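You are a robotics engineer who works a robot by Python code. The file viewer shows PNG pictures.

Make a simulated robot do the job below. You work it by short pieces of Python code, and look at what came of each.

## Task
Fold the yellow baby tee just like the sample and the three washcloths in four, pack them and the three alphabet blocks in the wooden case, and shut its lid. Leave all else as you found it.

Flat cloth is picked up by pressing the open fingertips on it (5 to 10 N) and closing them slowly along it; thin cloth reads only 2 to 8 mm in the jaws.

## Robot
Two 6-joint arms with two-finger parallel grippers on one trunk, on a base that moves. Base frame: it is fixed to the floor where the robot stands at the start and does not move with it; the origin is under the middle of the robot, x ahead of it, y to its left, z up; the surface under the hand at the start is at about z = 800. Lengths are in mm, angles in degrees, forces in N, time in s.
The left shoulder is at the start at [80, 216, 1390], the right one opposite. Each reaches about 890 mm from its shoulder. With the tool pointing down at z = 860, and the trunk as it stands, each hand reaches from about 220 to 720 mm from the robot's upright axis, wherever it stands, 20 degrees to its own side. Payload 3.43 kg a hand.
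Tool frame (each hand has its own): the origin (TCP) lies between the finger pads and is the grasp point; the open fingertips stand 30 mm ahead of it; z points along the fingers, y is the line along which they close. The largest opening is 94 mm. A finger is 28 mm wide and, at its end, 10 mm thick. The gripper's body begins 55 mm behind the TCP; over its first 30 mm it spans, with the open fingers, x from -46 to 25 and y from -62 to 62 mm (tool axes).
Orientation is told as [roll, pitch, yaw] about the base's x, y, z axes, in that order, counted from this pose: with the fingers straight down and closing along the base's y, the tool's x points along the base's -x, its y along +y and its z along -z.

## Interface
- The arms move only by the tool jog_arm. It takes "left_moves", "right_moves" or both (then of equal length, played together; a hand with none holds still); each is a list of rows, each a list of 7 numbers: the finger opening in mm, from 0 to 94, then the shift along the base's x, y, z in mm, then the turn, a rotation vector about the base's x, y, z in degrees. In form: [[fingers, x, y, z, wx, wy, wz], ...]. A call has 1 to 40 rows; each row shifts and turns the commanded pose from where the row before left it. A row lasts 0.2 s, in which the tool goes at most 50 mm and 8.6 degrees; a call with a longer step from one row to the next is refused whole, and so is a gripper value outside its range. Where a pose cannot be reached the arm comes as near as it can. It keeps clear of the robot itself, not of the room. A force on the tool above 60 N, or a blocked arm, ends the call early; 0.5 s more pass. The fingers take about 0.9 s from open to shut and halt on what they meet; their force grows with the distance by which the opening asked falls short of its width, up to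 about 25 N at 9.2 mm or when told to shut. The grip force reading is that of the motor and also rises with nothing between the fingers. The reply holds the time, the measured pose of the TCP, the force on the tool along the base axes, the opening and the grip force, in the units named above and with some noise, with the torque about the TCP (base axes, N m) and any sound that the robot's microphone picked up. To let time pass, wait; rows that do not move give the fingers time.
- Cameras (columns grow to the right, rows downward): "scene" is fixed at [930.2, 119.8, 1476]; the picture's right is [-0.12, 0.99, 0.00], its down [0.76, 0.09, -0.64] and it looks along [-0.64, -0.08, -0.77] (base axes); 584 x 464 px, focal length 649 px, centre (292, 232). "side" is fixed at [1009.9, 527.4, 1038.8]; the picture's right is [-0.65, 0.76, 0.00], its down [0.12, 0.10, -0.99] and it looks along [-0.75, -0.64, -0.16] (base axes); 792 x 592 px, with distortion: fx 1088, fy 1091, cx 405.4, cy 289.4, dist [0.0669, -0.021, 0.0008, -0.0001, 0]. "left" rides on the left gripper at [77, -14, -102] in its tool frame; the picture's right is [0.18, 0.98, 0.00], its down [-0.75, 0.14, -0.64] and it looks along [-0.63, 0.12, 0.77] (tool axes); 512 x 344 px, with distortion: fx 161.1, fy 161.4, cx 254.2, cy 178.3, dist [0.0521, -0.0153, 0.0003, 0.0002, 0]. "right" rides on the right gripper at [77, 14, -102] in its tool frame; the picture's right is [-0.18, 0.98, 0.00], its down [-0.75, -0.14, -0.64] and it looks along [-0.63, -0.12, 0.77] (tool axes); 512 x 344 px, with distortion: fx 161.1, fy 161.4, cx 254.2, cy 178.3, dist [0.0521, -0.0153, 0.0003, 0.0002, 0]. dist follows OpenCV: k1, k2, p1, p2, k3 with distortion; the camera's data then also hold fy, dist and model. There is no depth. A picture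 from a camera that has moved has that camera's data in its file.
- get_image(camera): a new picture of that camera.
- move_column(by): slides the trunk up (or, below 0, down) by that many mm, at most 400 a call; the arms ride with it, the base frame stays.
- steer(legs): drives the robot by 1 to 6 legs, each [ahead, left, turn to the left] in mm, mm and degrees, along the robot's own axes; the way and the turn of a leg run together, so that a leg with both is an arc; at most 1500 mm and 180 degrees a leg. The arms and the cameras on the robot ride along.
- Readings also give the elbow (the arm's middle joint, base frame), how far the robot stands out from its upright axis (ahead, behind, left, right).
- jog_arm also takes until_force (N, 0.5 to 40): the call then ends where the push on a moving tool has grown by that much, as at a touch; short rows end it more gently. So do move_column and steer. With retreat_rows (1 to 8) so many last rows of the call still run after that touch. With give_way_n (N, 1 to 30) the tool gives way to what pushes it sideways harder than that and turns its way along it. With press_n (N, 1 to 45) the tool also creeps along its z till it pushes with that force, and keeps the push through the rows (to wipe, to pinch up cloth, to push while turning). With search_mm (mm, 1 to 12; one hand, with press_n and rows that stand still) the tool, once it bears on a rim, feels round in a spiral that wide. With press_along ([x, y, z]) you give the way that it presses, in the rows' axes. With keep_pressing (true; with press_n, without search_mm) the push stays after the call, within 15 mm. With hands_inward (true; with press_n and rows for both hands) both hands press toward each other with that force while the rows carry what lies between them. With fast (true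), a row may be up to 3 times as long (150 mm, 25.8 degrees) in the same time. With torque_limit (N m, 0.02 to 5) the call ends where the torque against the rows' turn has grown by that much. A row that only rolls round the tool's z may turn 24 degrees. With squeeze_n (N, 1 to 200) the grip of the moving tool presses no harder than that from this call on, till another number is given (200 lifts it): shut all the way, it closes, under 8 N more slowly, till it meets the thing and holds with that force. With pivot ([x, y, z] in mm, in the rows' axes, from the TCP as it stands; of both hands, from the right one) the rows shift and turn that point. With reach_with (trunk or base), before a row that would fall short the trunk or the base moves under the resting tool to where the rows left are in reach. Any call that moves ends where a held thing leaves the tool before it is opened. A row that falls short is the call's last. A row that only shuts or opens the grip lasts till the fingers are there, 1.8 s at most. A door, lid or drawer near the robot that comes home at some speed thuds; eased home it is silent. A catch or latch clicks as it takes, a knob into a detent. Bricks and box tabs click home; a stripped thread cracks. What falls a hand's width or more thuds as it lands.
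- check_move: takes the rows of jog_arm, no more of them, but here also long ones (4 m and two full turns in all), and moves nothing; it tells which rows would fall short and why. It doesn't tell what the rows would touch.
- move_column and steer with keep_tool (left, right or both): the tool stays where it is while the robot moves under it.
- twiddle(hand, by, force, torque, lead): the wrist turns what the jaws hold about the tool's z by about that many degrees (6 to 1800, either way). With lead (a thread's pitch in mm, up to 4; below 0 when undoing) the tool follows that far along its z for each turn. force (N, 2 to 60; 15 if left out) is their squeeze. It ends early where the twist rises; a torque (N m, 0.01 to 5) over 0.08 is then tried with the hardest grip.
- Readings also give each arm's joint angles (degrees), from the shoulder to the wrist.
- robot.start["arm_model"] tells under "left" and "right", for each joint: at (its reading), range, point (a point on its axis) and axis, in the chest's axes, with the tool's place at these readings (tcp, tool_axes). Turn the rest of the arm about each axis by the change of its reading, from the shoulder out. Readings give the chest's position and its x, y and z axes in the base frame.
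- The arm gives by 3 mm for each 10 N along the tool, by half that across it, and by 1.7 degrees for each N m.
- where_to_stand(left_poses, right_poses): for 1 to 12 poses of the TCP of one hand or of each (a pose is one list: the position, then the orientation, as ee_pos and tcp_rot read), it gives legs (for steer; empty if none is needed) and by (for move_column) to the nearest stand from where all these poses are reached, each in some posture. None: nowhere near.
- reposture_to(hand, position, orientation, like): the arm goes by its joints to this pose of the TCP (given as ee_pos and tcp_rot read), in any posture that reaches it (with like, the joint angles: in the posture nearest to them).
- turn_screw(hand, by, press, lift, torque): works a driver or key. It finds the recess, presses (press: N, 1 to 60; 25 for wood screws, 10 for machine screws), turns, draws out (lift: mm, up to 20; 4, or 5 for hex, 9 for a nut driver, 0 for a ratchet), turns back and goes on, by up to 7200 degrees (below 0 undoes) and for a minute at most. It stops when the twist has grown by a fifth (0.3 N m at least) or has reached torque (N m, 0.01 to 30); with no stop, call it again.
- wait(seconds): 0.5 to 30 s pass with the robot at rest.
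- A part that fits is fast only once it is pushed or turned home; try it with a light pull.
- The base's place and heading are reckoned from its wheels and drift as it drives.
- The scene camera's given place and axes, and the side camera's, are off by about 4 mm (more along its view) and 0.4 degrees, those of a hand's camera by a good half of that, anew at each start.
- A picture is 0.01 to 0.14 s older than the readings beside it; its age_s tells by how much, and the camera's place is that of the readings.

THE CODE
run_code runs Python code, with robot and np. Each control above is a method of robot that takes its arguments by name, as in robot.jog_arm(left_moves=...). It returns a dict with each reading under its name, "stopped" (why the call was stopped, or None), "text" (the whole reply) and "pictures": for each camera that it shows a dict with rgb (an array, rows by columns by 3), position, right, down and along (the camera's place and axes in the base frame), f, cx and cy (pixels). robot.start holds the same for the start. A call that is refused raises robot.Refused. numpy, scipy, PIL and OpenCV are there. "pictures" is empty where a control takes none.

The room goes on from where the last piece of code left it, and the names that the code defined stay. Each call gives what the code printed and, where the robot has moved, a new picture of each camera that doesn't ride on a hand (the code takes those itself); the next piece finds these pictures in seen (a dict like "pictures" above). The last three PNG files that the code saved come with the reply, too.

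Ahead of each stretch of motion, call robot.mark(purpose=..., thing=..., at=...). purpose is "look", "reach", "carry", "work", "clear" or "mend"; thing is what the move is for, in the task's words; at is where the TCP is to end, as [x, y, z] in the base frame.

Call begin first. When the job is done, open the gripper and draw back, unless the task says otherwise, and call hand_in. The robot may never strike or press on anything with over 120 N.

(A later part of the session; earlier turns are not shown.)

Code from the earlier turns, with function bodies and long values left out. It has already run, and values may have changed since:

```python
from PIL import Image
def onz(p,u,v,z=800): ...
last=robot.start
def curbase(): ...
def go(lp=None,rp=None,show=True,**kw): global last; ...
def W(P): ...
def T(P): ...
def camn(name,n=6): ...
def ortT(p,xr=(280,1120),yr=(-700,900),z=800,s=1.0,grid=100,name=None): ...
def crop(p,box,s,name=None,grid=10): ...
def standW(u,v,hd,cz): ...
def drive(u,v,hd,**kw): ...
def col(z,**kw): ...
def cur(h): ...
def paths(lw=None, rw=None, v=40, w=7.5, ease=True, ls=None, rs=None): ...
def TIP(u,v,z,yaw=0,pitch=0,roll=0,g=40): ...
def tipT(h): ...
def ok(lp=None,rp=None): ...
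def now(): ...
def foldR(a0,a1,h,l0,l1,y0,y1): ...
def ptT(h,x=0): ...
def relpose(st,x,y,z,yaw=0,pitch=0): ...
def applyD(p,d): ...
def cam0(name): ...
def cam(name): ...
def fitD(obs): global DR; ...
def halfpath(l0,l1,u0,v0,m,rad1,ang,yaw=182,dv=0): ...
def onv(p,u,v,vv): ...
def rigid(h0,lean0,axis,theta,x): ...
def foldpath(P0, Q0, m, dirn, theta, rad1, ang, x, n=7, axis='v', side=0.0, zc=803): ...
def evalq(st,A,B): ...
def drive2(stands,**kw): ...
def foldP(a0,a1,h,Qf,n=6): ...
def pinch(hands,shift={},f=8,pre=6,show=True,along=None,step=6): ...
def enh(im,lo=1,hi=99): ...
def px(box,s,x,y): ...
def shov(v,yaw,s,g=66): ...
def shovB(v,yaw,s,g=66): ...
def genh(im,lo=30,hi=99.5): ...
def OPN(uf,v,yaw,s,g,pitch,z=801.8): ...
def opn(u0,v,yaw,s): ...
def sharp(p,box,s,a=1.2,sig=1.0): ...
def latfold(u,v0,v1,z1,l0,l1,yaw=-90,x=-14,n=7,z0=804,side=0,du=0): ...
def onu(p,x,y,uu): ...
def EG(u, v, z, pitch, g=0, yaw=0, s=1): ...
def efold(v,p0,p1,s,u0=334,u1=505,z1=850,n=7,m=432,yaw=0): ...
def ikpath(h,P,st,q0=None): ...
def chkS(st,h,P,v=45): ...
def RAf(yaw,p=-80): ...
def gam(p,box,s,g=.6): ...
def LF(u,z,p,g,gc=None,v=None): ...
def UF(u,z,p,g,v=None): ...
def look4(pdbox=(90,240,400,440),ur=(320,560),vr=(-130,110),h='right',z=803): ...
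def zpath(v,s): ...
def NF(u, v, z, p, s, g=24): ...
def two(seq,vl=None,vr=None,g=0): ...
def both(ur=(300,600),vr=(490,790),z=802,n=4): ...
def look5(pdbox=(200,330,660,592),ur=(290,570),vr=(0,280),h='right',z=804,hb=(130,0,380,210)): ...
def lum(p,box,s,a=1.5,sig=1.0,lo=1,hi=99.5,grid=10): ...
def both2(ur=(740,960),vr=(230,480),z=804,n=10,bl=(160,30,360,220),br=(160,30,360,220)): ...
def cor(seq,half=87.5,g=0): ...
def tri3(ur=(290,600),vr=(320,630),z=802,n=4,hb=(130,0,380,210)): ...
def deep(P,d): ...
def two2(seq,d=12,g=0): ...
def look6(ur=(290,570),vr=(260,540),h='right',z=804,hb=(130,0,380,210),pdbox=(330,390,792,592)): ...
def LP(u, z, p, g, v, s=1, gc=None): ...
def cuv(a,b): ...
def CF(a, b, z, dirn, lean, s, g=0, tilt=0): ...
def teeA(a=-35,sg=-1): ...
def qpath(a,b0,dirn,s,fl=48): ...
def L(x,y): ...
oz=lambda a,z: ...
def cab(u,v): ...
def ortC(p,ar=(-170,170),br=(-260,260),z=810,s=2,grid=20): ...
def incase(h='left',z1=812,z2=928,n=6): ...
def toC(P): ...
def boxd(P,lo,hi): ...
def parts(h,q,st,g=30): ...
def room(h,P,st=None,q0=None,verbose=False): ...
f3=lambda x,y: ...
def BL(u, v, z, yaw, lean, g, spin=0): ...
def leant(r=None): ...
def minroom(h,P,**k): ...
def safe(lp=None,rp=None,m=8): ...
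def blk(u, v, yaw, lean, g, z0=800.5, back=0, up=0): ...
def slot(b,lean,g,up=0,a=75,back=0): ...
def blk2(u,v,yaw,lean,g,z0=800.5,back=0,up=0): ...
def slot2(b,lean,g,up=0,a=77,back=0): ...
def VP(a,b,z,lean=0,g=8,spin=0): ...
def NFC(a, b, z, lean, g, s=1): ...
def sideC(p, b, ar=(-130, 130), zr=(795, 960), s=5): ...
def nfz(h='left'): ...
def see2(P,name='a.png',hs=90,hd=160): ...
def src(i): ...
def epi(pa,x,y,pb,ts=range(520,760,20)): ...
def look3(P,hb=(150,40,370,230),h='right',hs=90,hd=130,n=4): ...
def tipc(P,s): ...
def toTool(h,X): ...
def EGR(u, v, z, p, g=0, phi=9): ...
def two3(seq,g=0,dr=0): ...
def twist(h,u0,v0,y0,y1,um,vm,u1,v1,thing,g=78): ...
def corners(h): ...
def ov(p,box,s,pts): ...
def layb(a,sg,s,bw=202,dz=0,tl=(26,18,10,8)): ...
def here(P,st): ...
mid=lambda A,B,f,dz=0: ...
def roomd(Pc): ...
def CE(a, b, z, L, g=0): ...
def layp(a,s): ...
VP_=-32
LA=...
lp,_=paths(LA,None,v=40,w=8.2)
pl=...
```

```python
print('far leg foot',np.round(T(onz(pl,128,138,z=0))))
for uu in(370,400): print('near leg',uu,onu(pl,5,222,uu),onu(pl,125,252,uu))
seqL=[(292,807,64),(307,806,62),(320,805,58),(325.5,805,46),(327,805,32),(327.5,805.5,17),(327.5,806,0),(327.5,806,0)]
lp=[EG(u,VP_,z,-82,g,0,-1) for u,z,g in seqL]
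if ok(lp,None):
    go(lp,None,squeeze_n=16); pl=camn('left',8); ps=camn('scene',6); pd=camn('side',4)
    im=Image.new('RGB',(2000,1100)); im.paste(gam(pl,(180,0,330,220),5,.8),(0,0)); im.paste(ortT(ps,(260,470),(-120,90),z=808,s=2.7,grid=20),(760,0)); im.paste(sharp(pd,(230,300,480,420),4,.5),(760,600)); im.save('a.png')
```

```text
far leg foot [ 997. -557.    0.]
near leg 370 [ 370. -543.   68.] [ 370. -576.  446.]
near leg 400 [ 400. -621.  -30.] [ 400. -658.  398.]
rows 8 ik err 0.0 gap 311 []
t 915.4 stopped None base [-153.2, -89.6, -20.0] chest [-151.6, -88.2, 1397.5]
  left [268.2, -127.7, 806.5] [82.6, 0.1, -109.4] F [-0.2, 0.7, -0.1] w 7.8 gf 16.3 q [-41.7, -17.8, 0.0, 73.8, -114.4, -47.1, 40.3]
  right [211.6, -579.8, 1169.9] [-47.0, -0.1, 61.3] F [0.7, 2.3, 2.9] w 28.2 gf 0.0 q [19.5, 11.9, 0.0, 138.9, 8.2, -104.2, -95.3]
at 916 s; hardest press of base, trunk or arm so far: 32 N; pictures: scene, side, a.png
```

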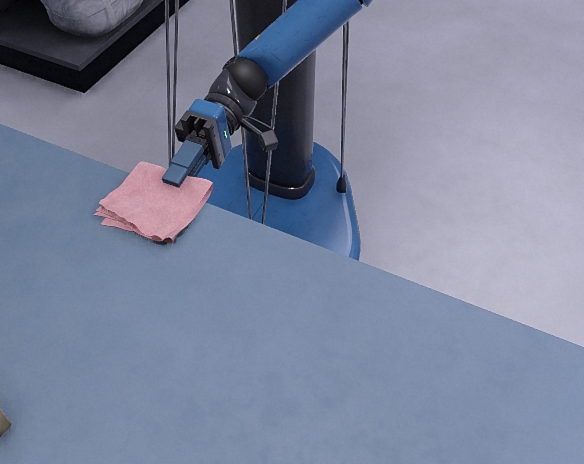

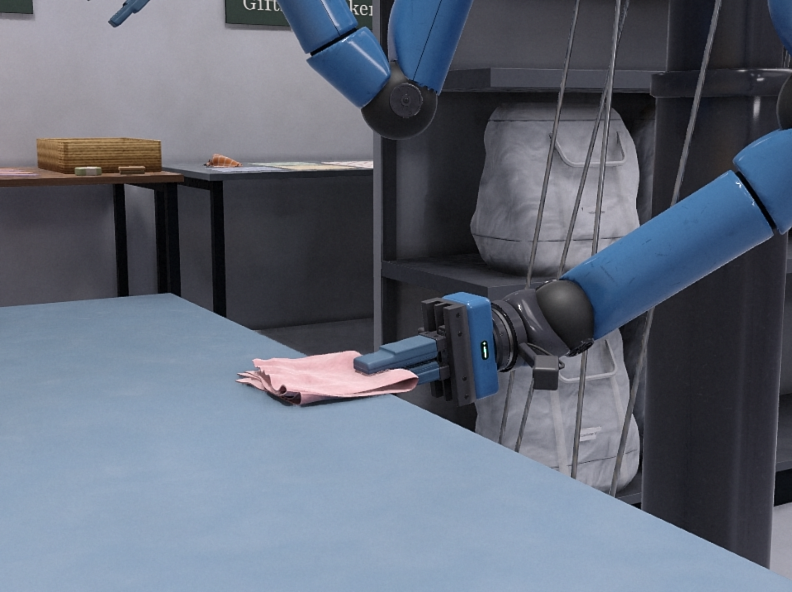

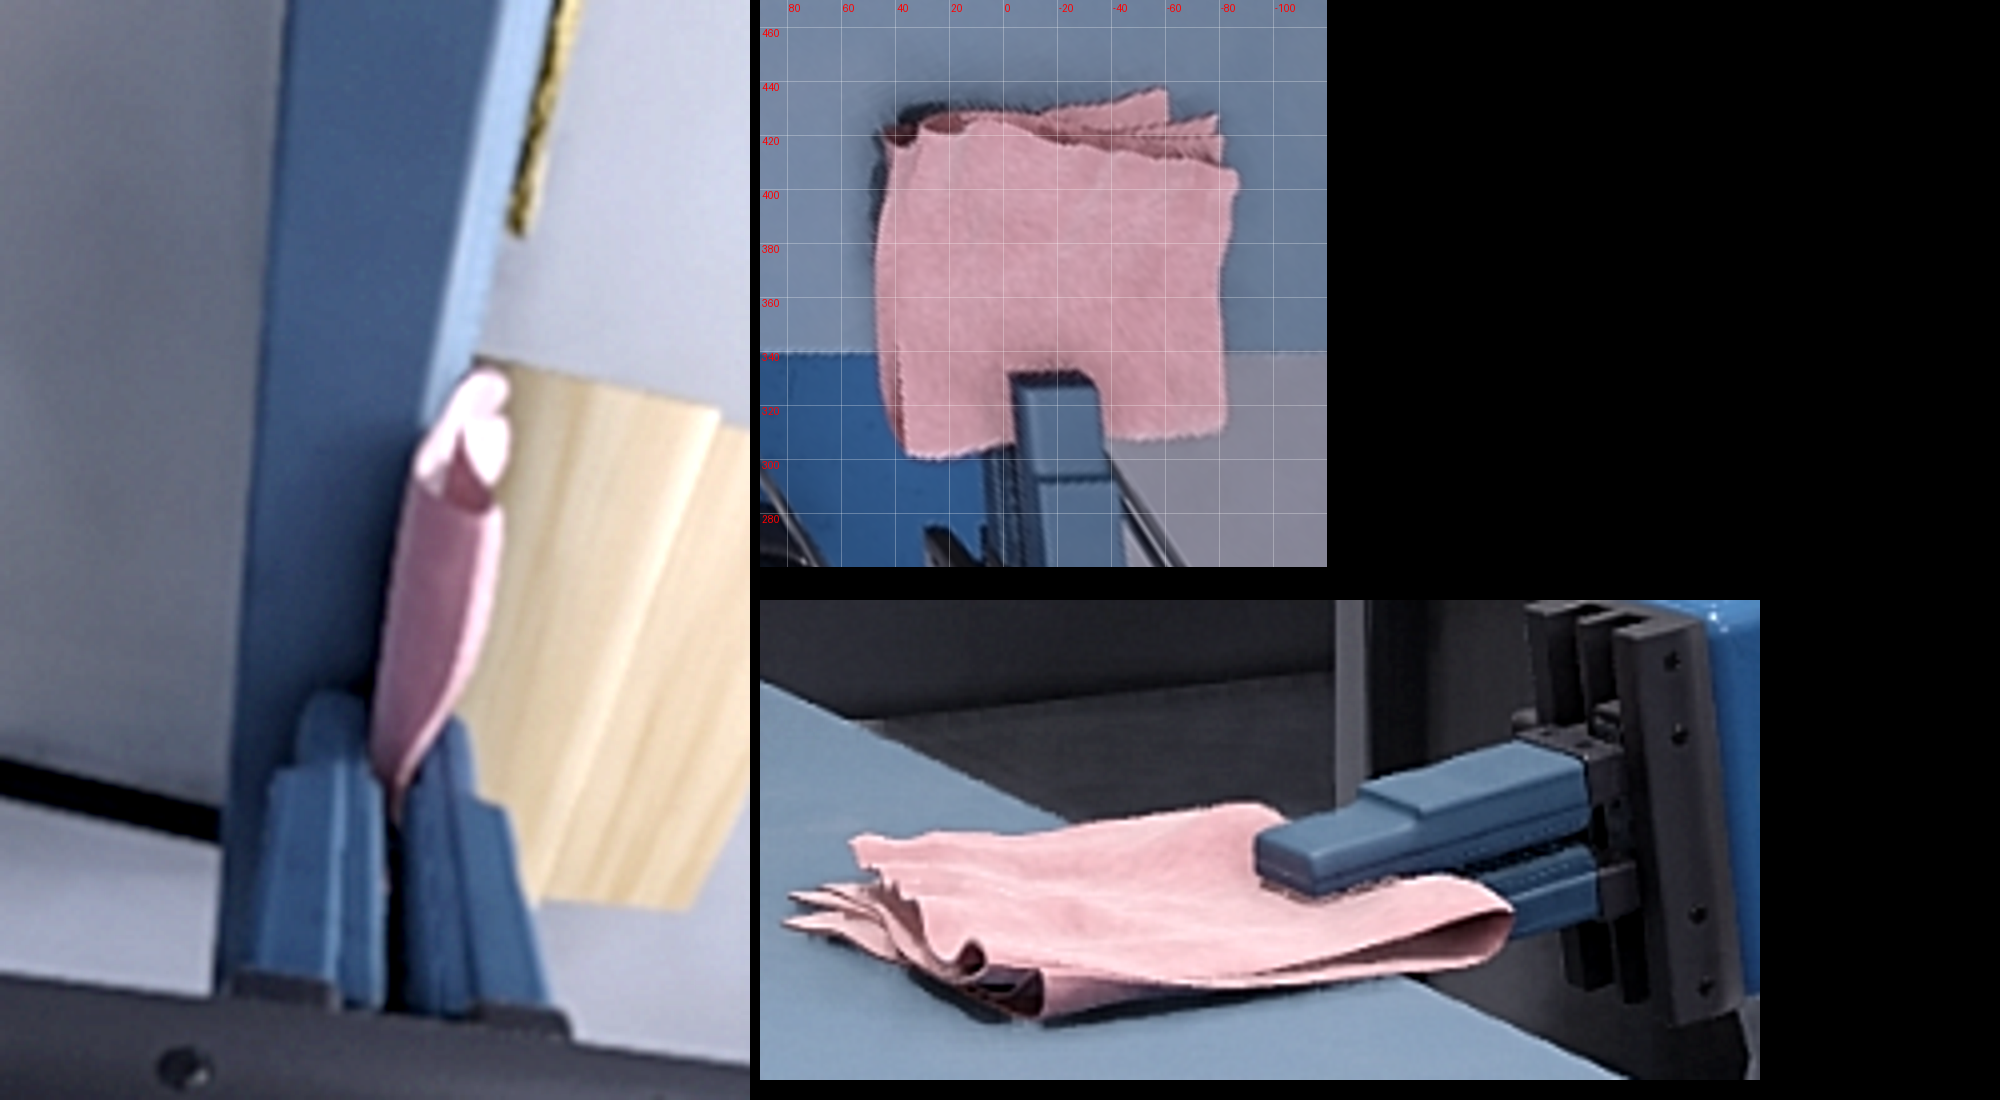

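```python
for stv in(-200,-225,-250,-275):
  for hd in(-12,-16):
   for cz in(1270,1295):
    st=standW(132,stv,hd,cz); P=layp(38,-1)[1:]; q0=[0,30,0,80,0,-100,20]
    E,Qs=ikpath('left',P,st,q0); Qs=np.array(Qs)
    print(stv,hd,cz,E,Qs[:,2].min(),int(np.abs(Qs[:,4]).max()))
print(last['stands out'])
ps=camn('scene',4)
im=Image.new('RGB',(1900,950))
for i,z in enumerate((150,280)): im.paste(ortT(ps,(-560,340),(-580,320),z=z,s=1,grid=100),(930*i,0))
im.save('a.png')
```

```text
-200 -12 1270 [0, 0, 0, 0, 0, 0, 0, 8, 15] 12 112
-200 -12 1295 [0, 0, 0, 0, 0, 0, 1, 16, 22] 12 110
-200 -16 1270 [0, 0, 0, 0, 0, 0, 0, 0, 3] 12 114
-200 -16 1295 [0, 0, 0, 0, 0, 0, 0, 4, 10] 12 111
-225 -12 1270 [0, 0, 0, 0, 0, 0, 0, 0, 6] 12 112
-225 -12 1295 [0, 0, 0, 0, 0, 0, 0, 8, 14] 12 110
-225 -16 1270 [0, 0, 0, 0, 0, 0, 0, 0, 0] 29 114
-225 -16 1295 [0, 0, 0, 0, 0, 0, 0, 0, 2] 12 111
-250 -12 1270 [0, 0, 0, 0, 0, 0, 0, 0, 0] 21 112
-250 -12 1295 [0, 0, 0, 0, 0, 0, 0, 0, 6] 12 109
-250 -16 1270 [0, 0, 0, 0, 0, 0, 0, 0, 0] 38 114
-250 -16 1295 [0, 0, 0, 0, 0, 0, 0, 0, 0] 29 111
-275 -12 1270 [0, 0, 0, 0, 0, 0, 0, 0, 0] 33 112
-275 -12 1295 [0, 0, 0, 0, 0, 0, 0, 0, 0] 18 109
-275 -16 1270 [0, 0, 0, 0, 0, 0, 0, 0, 0] 44 114
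-275 -16 1295 [0, 0, 0, 0, 0, 0, 0, 0, 0] 37 111
[550.0, 360.0, 350.0, 430.0]
at 916 s; hardest press of base, trunk or arm so far: 32 N; pictures: a.png
```

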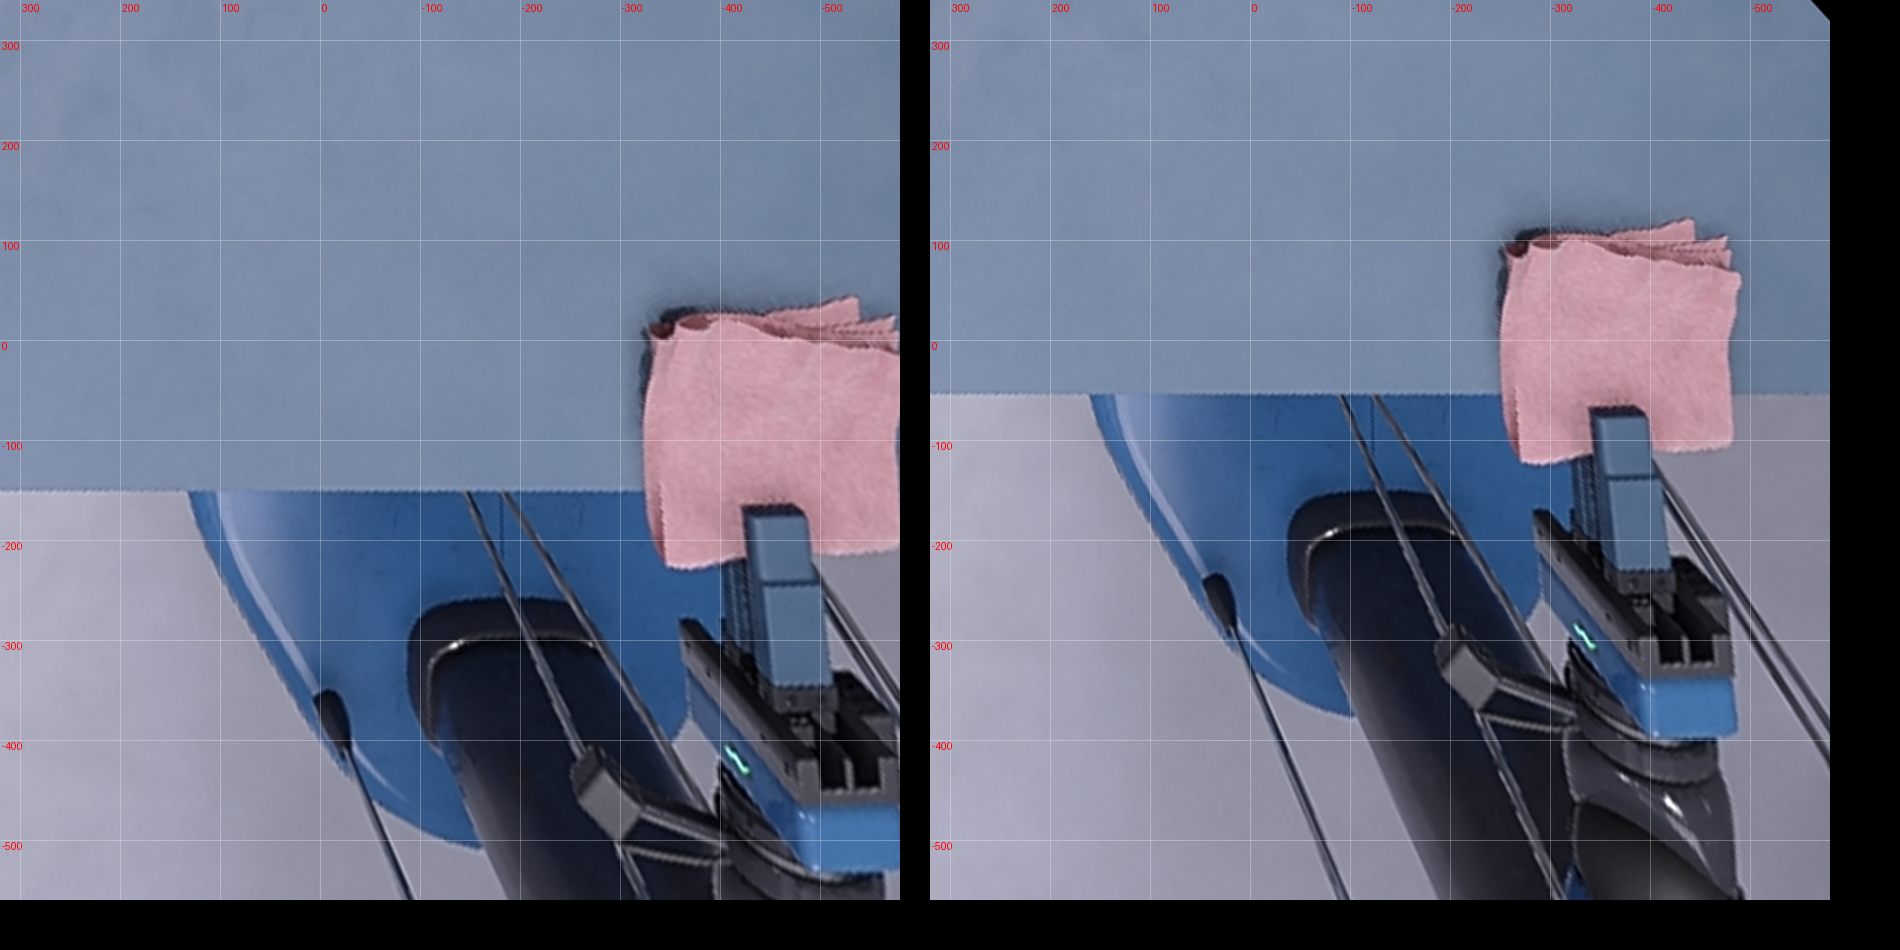

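```python
LA=[EG(u,VP_,z,p,0,0,-1) for u,z,p in[(334,835,-72),(356,884,-54),(382,945,-43),(405,1010,-38)]]
lp,_=paths(LA,None,v=26,w=7)
if ok(lp,None):
    robot.mark(purpose='carry',thing='pink washcloth',at=CF(38,90,842,90,40,-1)[0].tolist())
    go(lp,None); pd=camn('side',2); ps=camn('scene',2); pl=camn('left',4); pr=camn('right',4)
    im=Image.new('RGB',(2060,1500)); im.paste(sharp(pd,(200,60,440,320),3,.5),(0,0)); im.paste(sharp(ps,(20,20,200,200),4,.5),(740,0)); im.paste(Image.fromarray(pl['rgb']).resize((1024,688),Image.BICUBIC),(0,800)); im.paste(Image.fromarray(pr['rgb']).resize((1024,688),Image.BICUBIC),(1030,800)); im.save('a.png')
```

```text
rows 11 ik err 0.0 gap 267 []
t 918.1 stopped None base [-153.1, -89.6, -20.0] chest [-151.3, -88.4, 1397.5]
  left [351.7, -157.3, 1030.6] [38.7, 0.0, -109.5] F [0.8, 0.9, -0.5] w 5.7 gf 13.7 q [-20.8, -1.2, 0.0, 127.1, -13.1, -89.2, -72.9]
  right [211.8, -580.0, 1169.7] [-47.0, -0.1, 61.3] F [0.7, 2.5, 2.6] w 28.2 gf 0.1 q [19.5, 11.9, 0.0, 138.9, 8.2, -104.2, -95.3]
at 919 s; hardest press of base, trunk or arm so far: 32 N; pictures: scene, side
```

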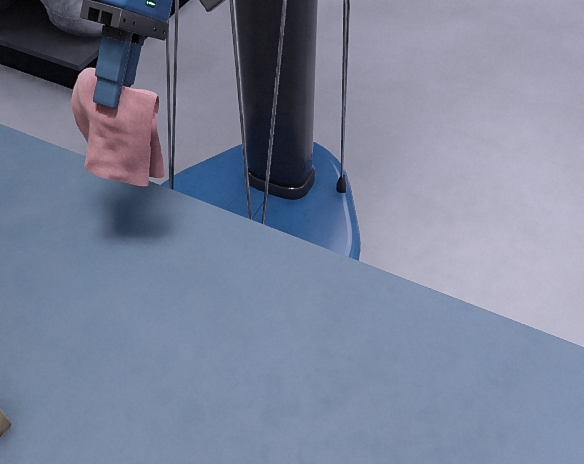

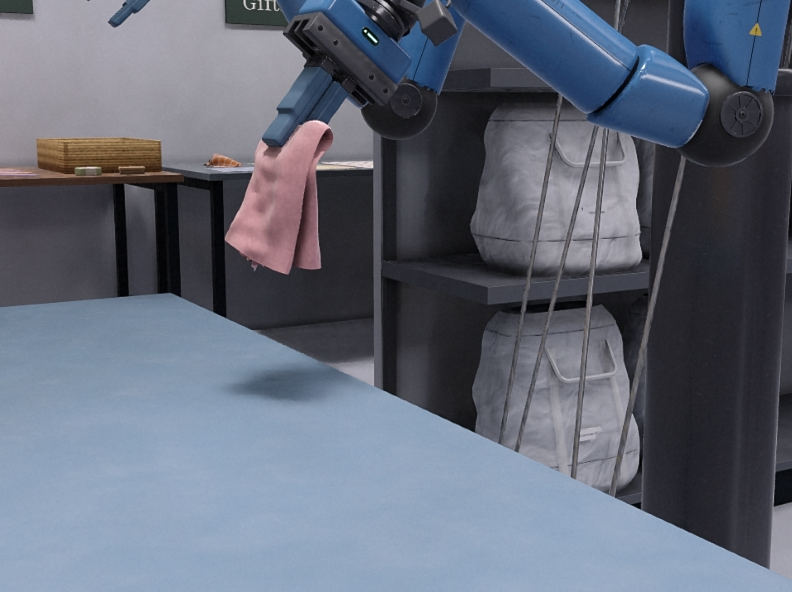

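```python
pd=camn('side',3); ps=camn('scene',3); pl=camn('left',6); pr=camn('right',4)
im=Image.new('RGB',(1900,1500)); im.paste(sharp(pd,(200,60,440,320),3,.5),(0,0)); im.paste(gam(pl,(160,30,340,220),4,.9),(740,0)); im.paste(Image.fromarray(pl['rgb']).resize((930,625),Image.BICUBIC),(0,800)); im.paste(Image.fromarray(pr['rgb']).resize((930,625),Image.BICUBIC),(950,800)); im.save('p.png')
im=Image.new('RGB',(1900,950))
for i,z in enumerate((120,240)): im.paste(ortT(pl,(-300,400),(-600,300),z=z,s=1,grid=50),(930*i,0))
im.save('q.png')
def rod(a,b,z=800):
    def pln(p,x0,y0,x1,y1):
        o=np.array(p['position']); d=[onz(p,x,y,z=500)-o for x,y in((x0,y0),(x1,y1))]; n=np.cross(*d); return n/np.linalg.norm(n),o
    (n1,o1),(n2,o2)=pln(ps,*a),pln(pd,*b)
    return np.round(T(np.linalg.solve(np.array([n1,n2,[0,0,1]]),[n1@o1,n2@o2,z])))
print(rod((235,30,250,216),(603,140,574,476)),rod((283,10,265,218),(681,165,612,492)),rod((168,80,170,170),(558,100,502,440)),rod((176,20,173,170),(592,130,519,448)))
```

```text
[ 16. -84. 800.] [ -2. -13. 800.] [ -29. -261.  800.] [ -87. -277.  800.]
at 919 s; hardest press of base, trunk or arm so far: 32 N; pictures: p.png, q.png
```

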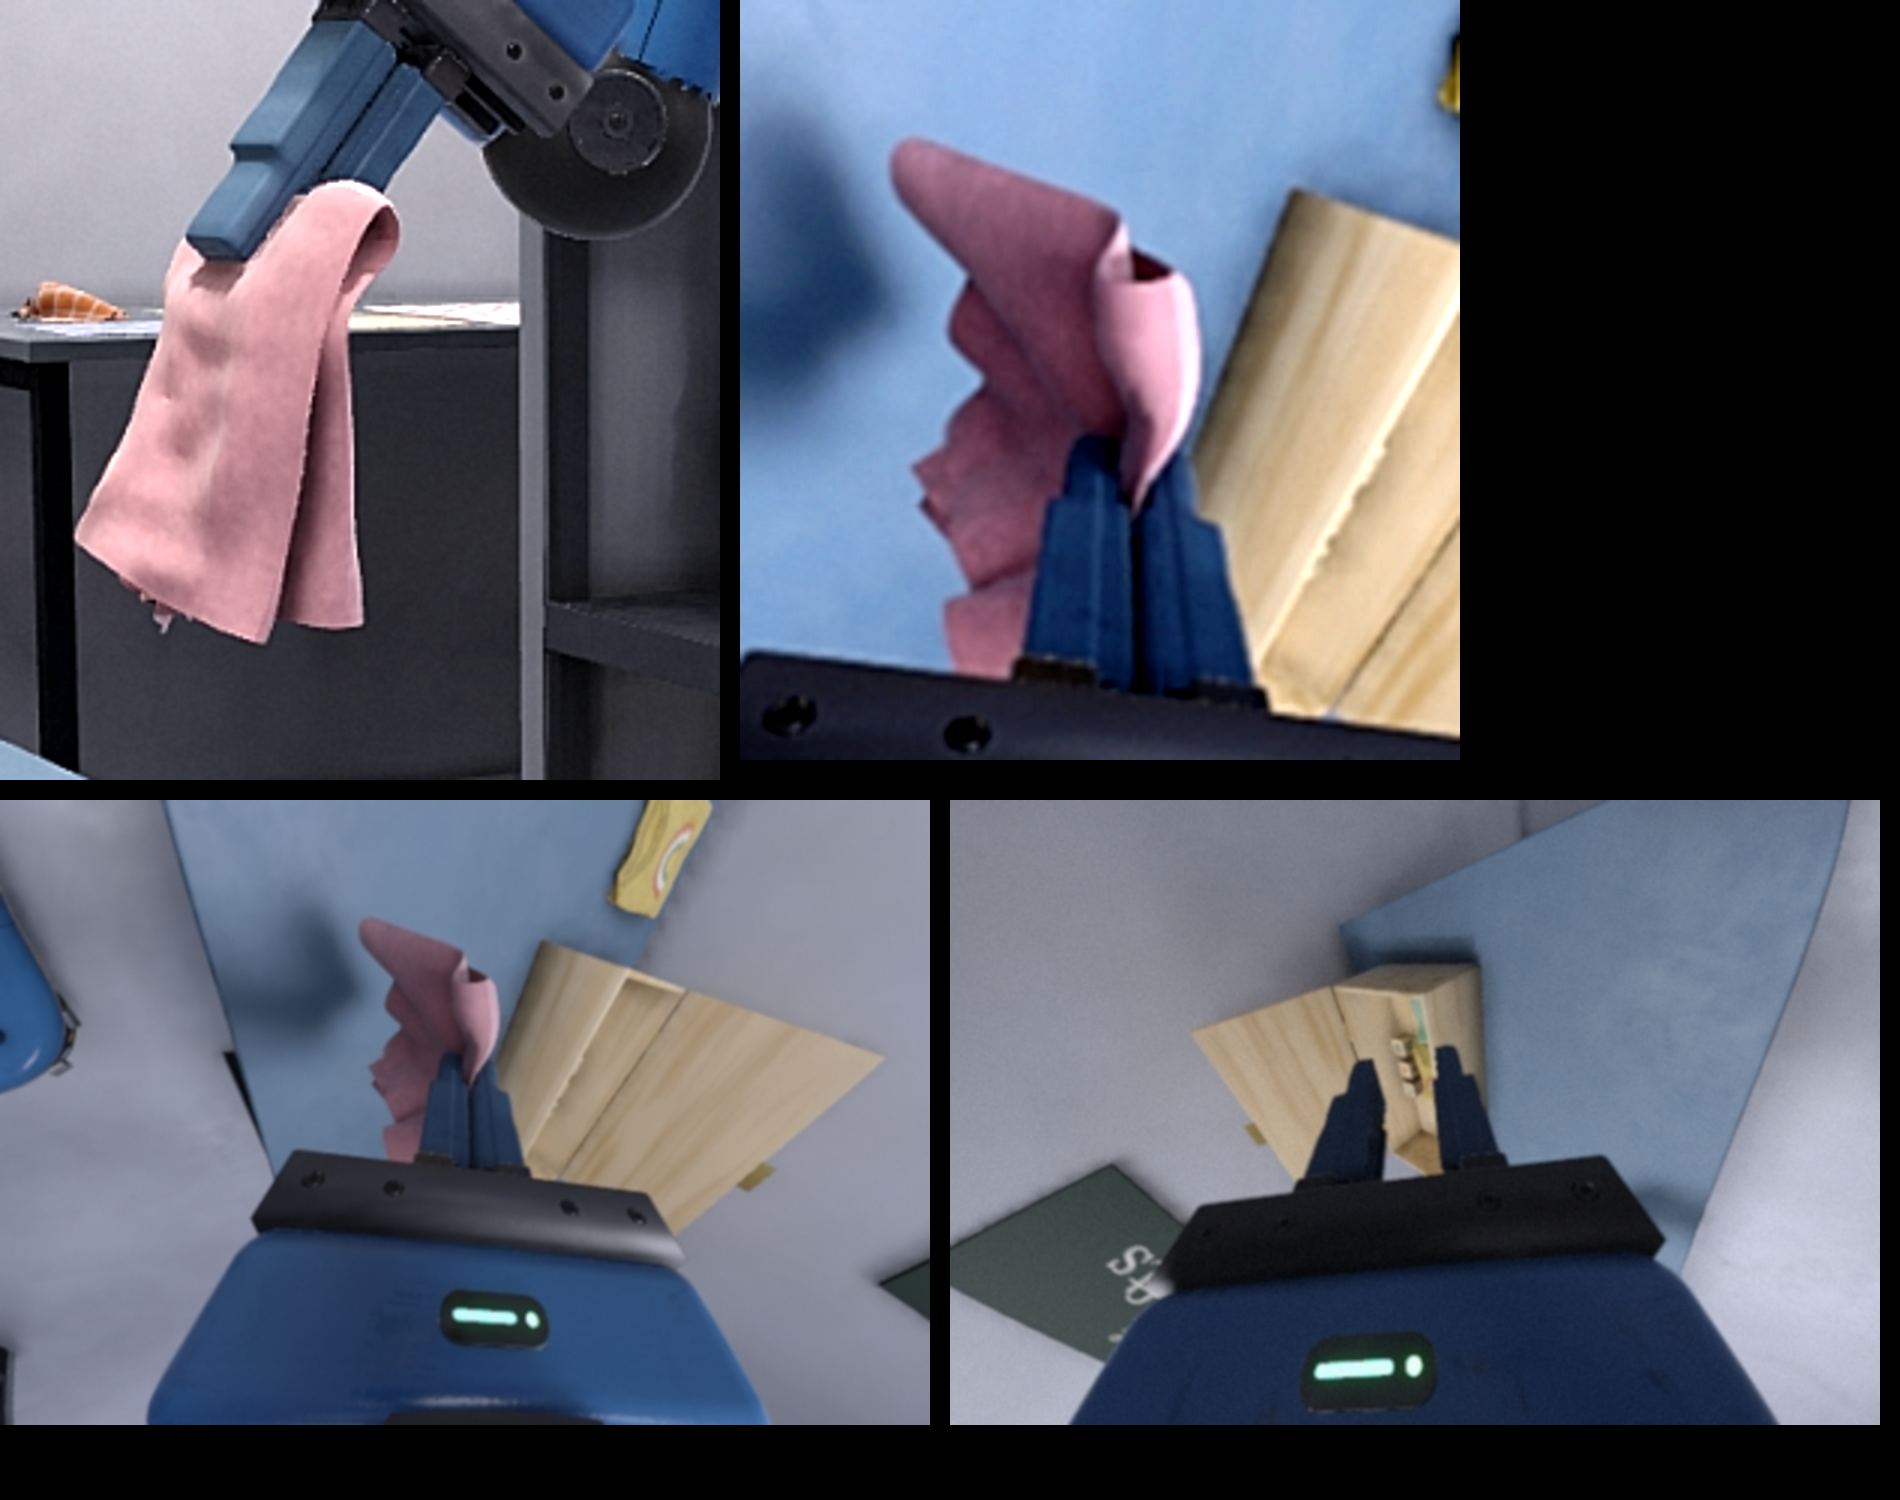

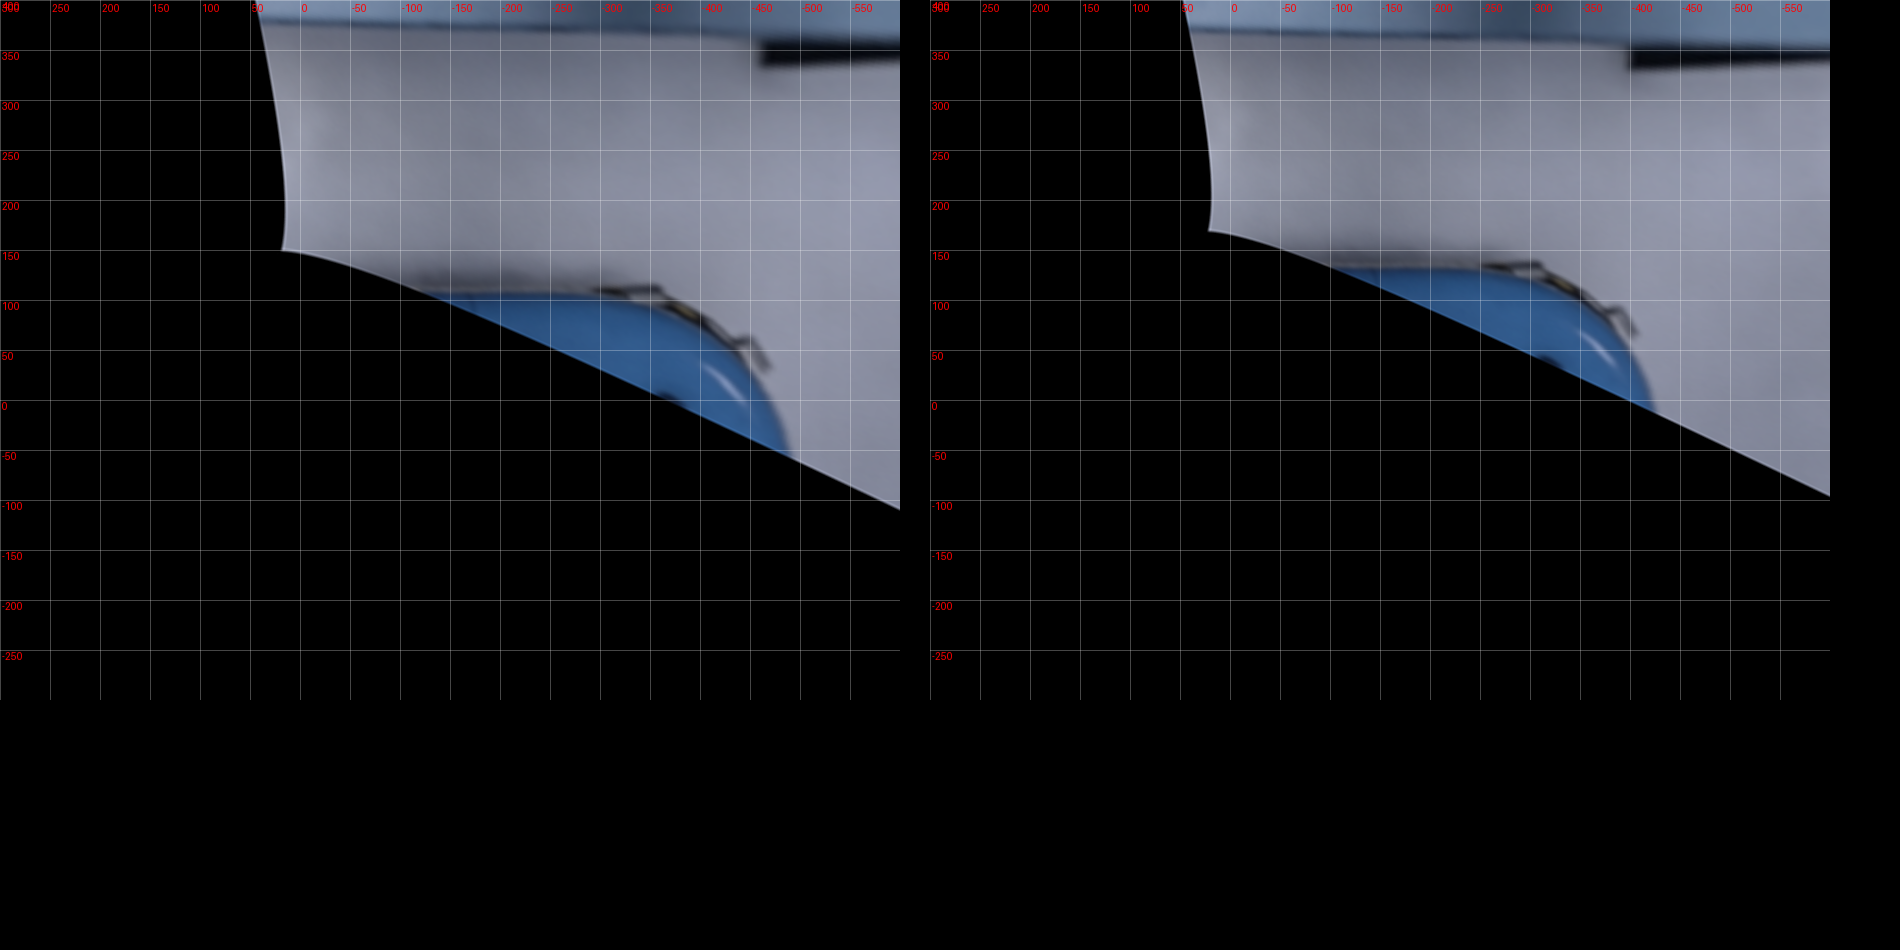

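```python
STC=(131,-232,-16); stC=standW(*STC,1275)
ent=CF(28,135,1066,72,28,-1,0,21)
print(ikpath('left',[ent]+layp(38,-1)[1:],stC,[0,30,0,80,0,-100,20]))
eL=here(ent,stC); print(np.round(T(eL[0])))
lp,_=paths([mid(cur('left'),eL,.5,10),eL],None,v=22,w=5.5)
print(ok(lp,None))
```

```text
([0, 0, 0, 0, 0, 0, 0, 0, 0, 0], [[-2, 41, 100, -34, -112, -23], [4, 43, 87, -25, -113, -6], [8, 40, 83, -19, -109, -6], [10, 40, 81, -18, -107, -6], [6, 40, 76, -22, -106, -3], [2, 41, 69, -28, -105, 0], [-2, 44, 59, -32, -103, 5], [-5, 48, 47, -35, -101, 9], [-7, 52, 36, -37, -98, 14], [-8, 55, 29, -38, -96, 17]])
[ 539.  164. 1089.]
rows 16 ik err 0.0 gap 302 []
True
at 919 s; hardest press of base, trunk or arm so far: 32 N; pictures: scene, side
```

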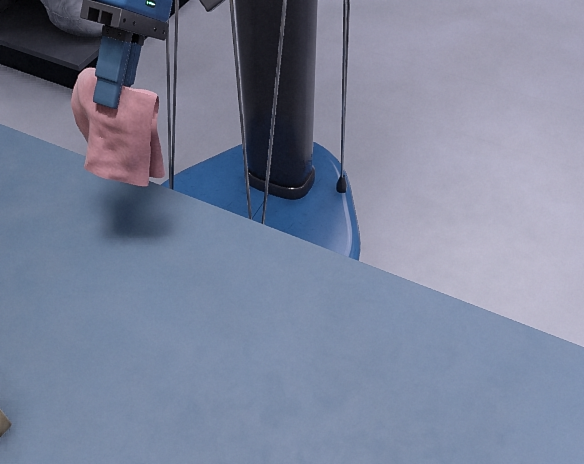

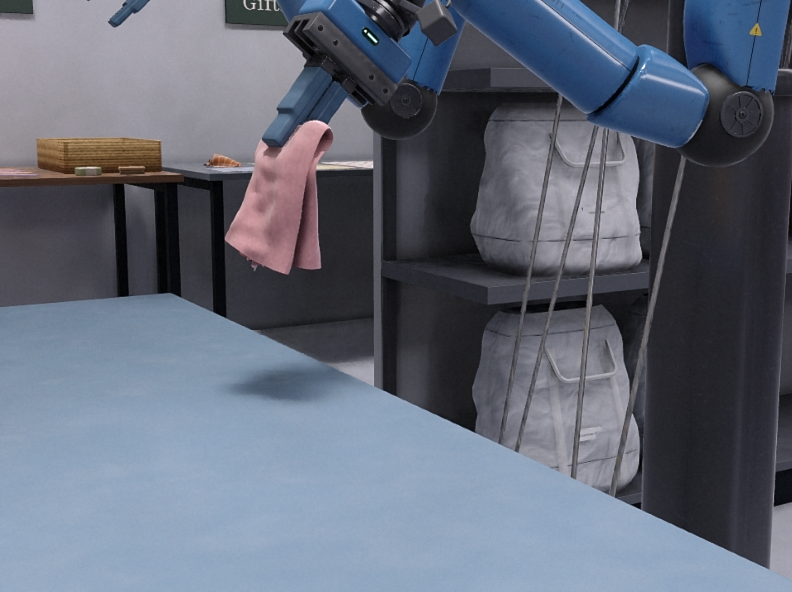

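```python
go(lp,None,show=False); drive(*STC); print(leant()); col(1275,keep_tool='left'); print(tipT('left'),tipT('right'),leant())
pl=incase('left',818,935)
```

```text
t 927.1 stopped None base [46.4, -261.8, -35.5] chest [48.9, -262.6, 1397.5]
  left [752.3, -388.1, 1084.9] [35.5, -19.8, -45.5] F [1.7, 2.2, -1.3] w 4.5 gf 13.5 q [-2.3, 28.6, 0.0, 95.1, -32.8, -97.5, -13.7]
  right [269.9, -832.3, 1169.4] [-46.9, -0.1, 46.0] F [-0.1, 0.7, 3.1] w 28.2 gf 0.1 q [19.6, 11.9, 0.0, 138.9, 8.2, -104.2, -95.3]
stand [ 131. -231.] -16.0
[]
t 929.9 stopped None base [46.4, -261.8, -35.5] chest [48.2, -261.8, 1275.0]
  left [751.7, -387.6, 1085.9] [35.5, -19.8, -45.5] F [0.2, 0.5, -2.4] w 4.5 gf 13.8 q [-2.3, 39.9, 0.0, 100.8, -35.3, -111.6, -23.5]
  right [269.6, -831.8, 1048.0] [-47.0, -0.1, 46.0] F [0.4, 1.9, 2.4] w 28.2 gf 0.1 q [19.5, 12.1, 0.0, 138.9, 8.2, -104.3, -95.3]
[ 853.  -102.4 1062.9] [ 551.8 -703.2 1027.5] []
at 930 s; hardest press of base, trunk or arm so far: 32 N; pictures: scene, side, a.png
```

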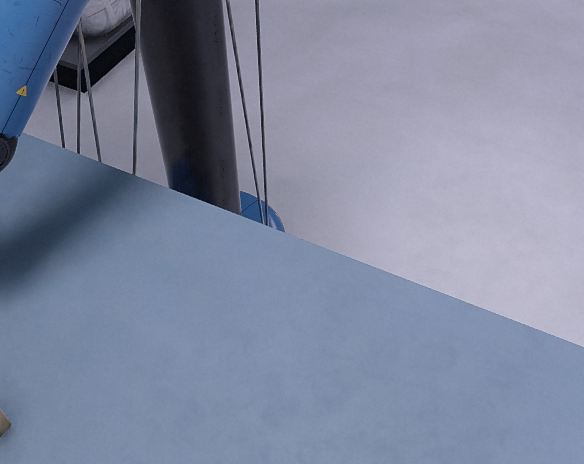

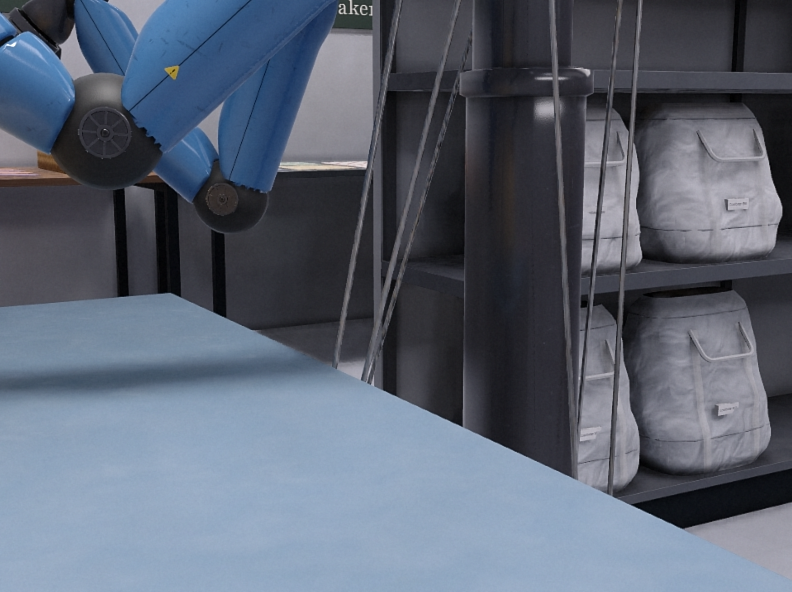

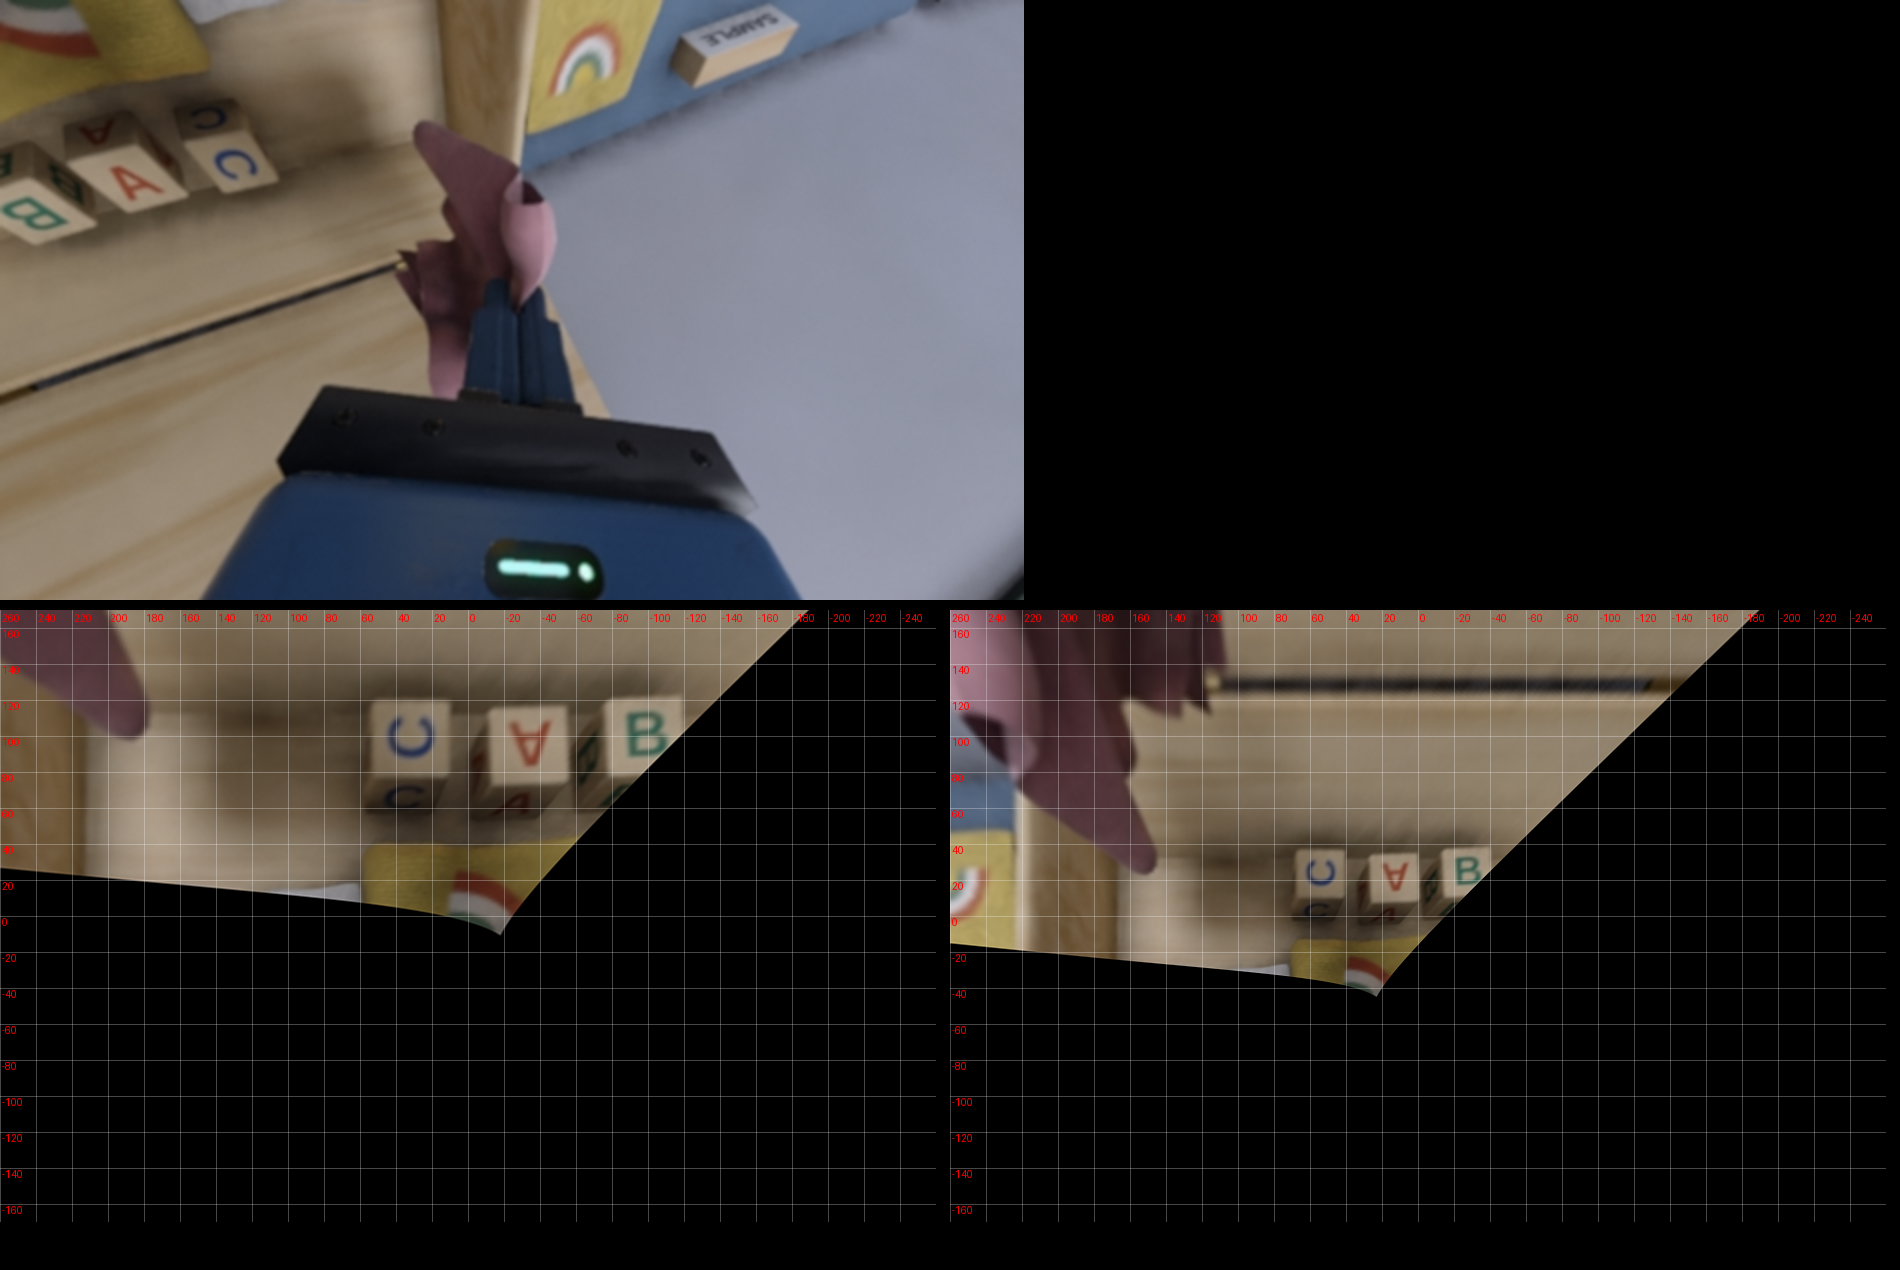

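```python
CC=np.array([813.,-243.5])
LA=[CF(26,148,1040,84,25,-1,0,19),CF(26,168,998,90,21,-1,0,15),CF(30,190,950,90,17,-1,0,9)]
lp,_=paths(LA,None,v=20,w=6)
LB=[CF(a,b,z,90,l,-1,0,t) for a,b,z,l,t in[(32,200,934,16,7),(33,197,922,17,6),(35,180,909,21,4),(38,156,895,26,2),(40,132,879,31,0),(40,114,863,35,0),(40,96,852,38,0),(40,90,846,40,0)]]
print(ikpath('left',LA+LB,curbase()))
print(room('left',LB))
if safe(lp,None):
    go(lp,None); print(leant()); pl=camn('left',8)
    im=Image.new('RGB',(1900,1300)); im.paste(crop(pl,(110,0,350,220),5,None,20),(0,0)); im.paste(ortC(pl,(-60,140),(20,260),z=815,s=2.7),(1220,0)); im.paste(ortC(pl,(-60,140),(20,260),z=935,s=2.7),(1220,600)); im.save('a.png')
```

```text
([1, 1, 0, 0, 0, 0, 0, 0, 0, 0, 0], [[0, 43, 94, -31, -115, -11], [4, 42, 88, -25, -115, -6], [8, 42, 80, -19, -113, -6], [9, 43, 76, -17, -111, -7], [8, 43, 74, -18, -110, -6], [5, 44, 69, -22, -108, -4], [1, 46, 61, -27, -106, 0], [-2, 49, 50, -31, -104, 5], [-5, 51, 42, -34, -101, 10], [-8, 55, 32, -36, -97, 15], [-9, 59, 21, -38, -93, 20]])
[(0, 10, 'fing', 'lwall'), (0, 13, 'fing', 'lwall'), (0, 31, 'fing', 'lwall'), (0, 28, 'body', 'back'), (0, 22, 'body', 'back'), (0, 22, 'body', 'back'), (0, 22, 'body', 'back'), (0, 22, 'body', 'back')]
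rows 9 ik err 2.5 gap 321 [(3, 3, 0)]
left room 8 (0, 26, 'fing', 'lwall') maxerr 3
t 932.4 stopped None base [46.4, -261.8, -35.5] chest [48.4, -261.8, 1275.0]
  left [789.1, -350.1, 977.4] [17.1, -9.1, -26.3] F [1.7, 0.7, -0.4] w 4.5 gf 13.0 q [7.7, 42.4, 0.0, 80.0, -18.8, -112.5, -6.2]
  right [269.7, -831.7, 1047.6] [-47.0, -0.1, 46.0] F [0.4, 2.0, 2.5] w 28.2 gf 0.0 q [19.5, 12.0, 0.0, 138.9, 8.2, -104.3, -95.3]
[]
at 933 s; hardest press of base, trunk or arm so far: 32 N; pictures: scene, side, a.png
```

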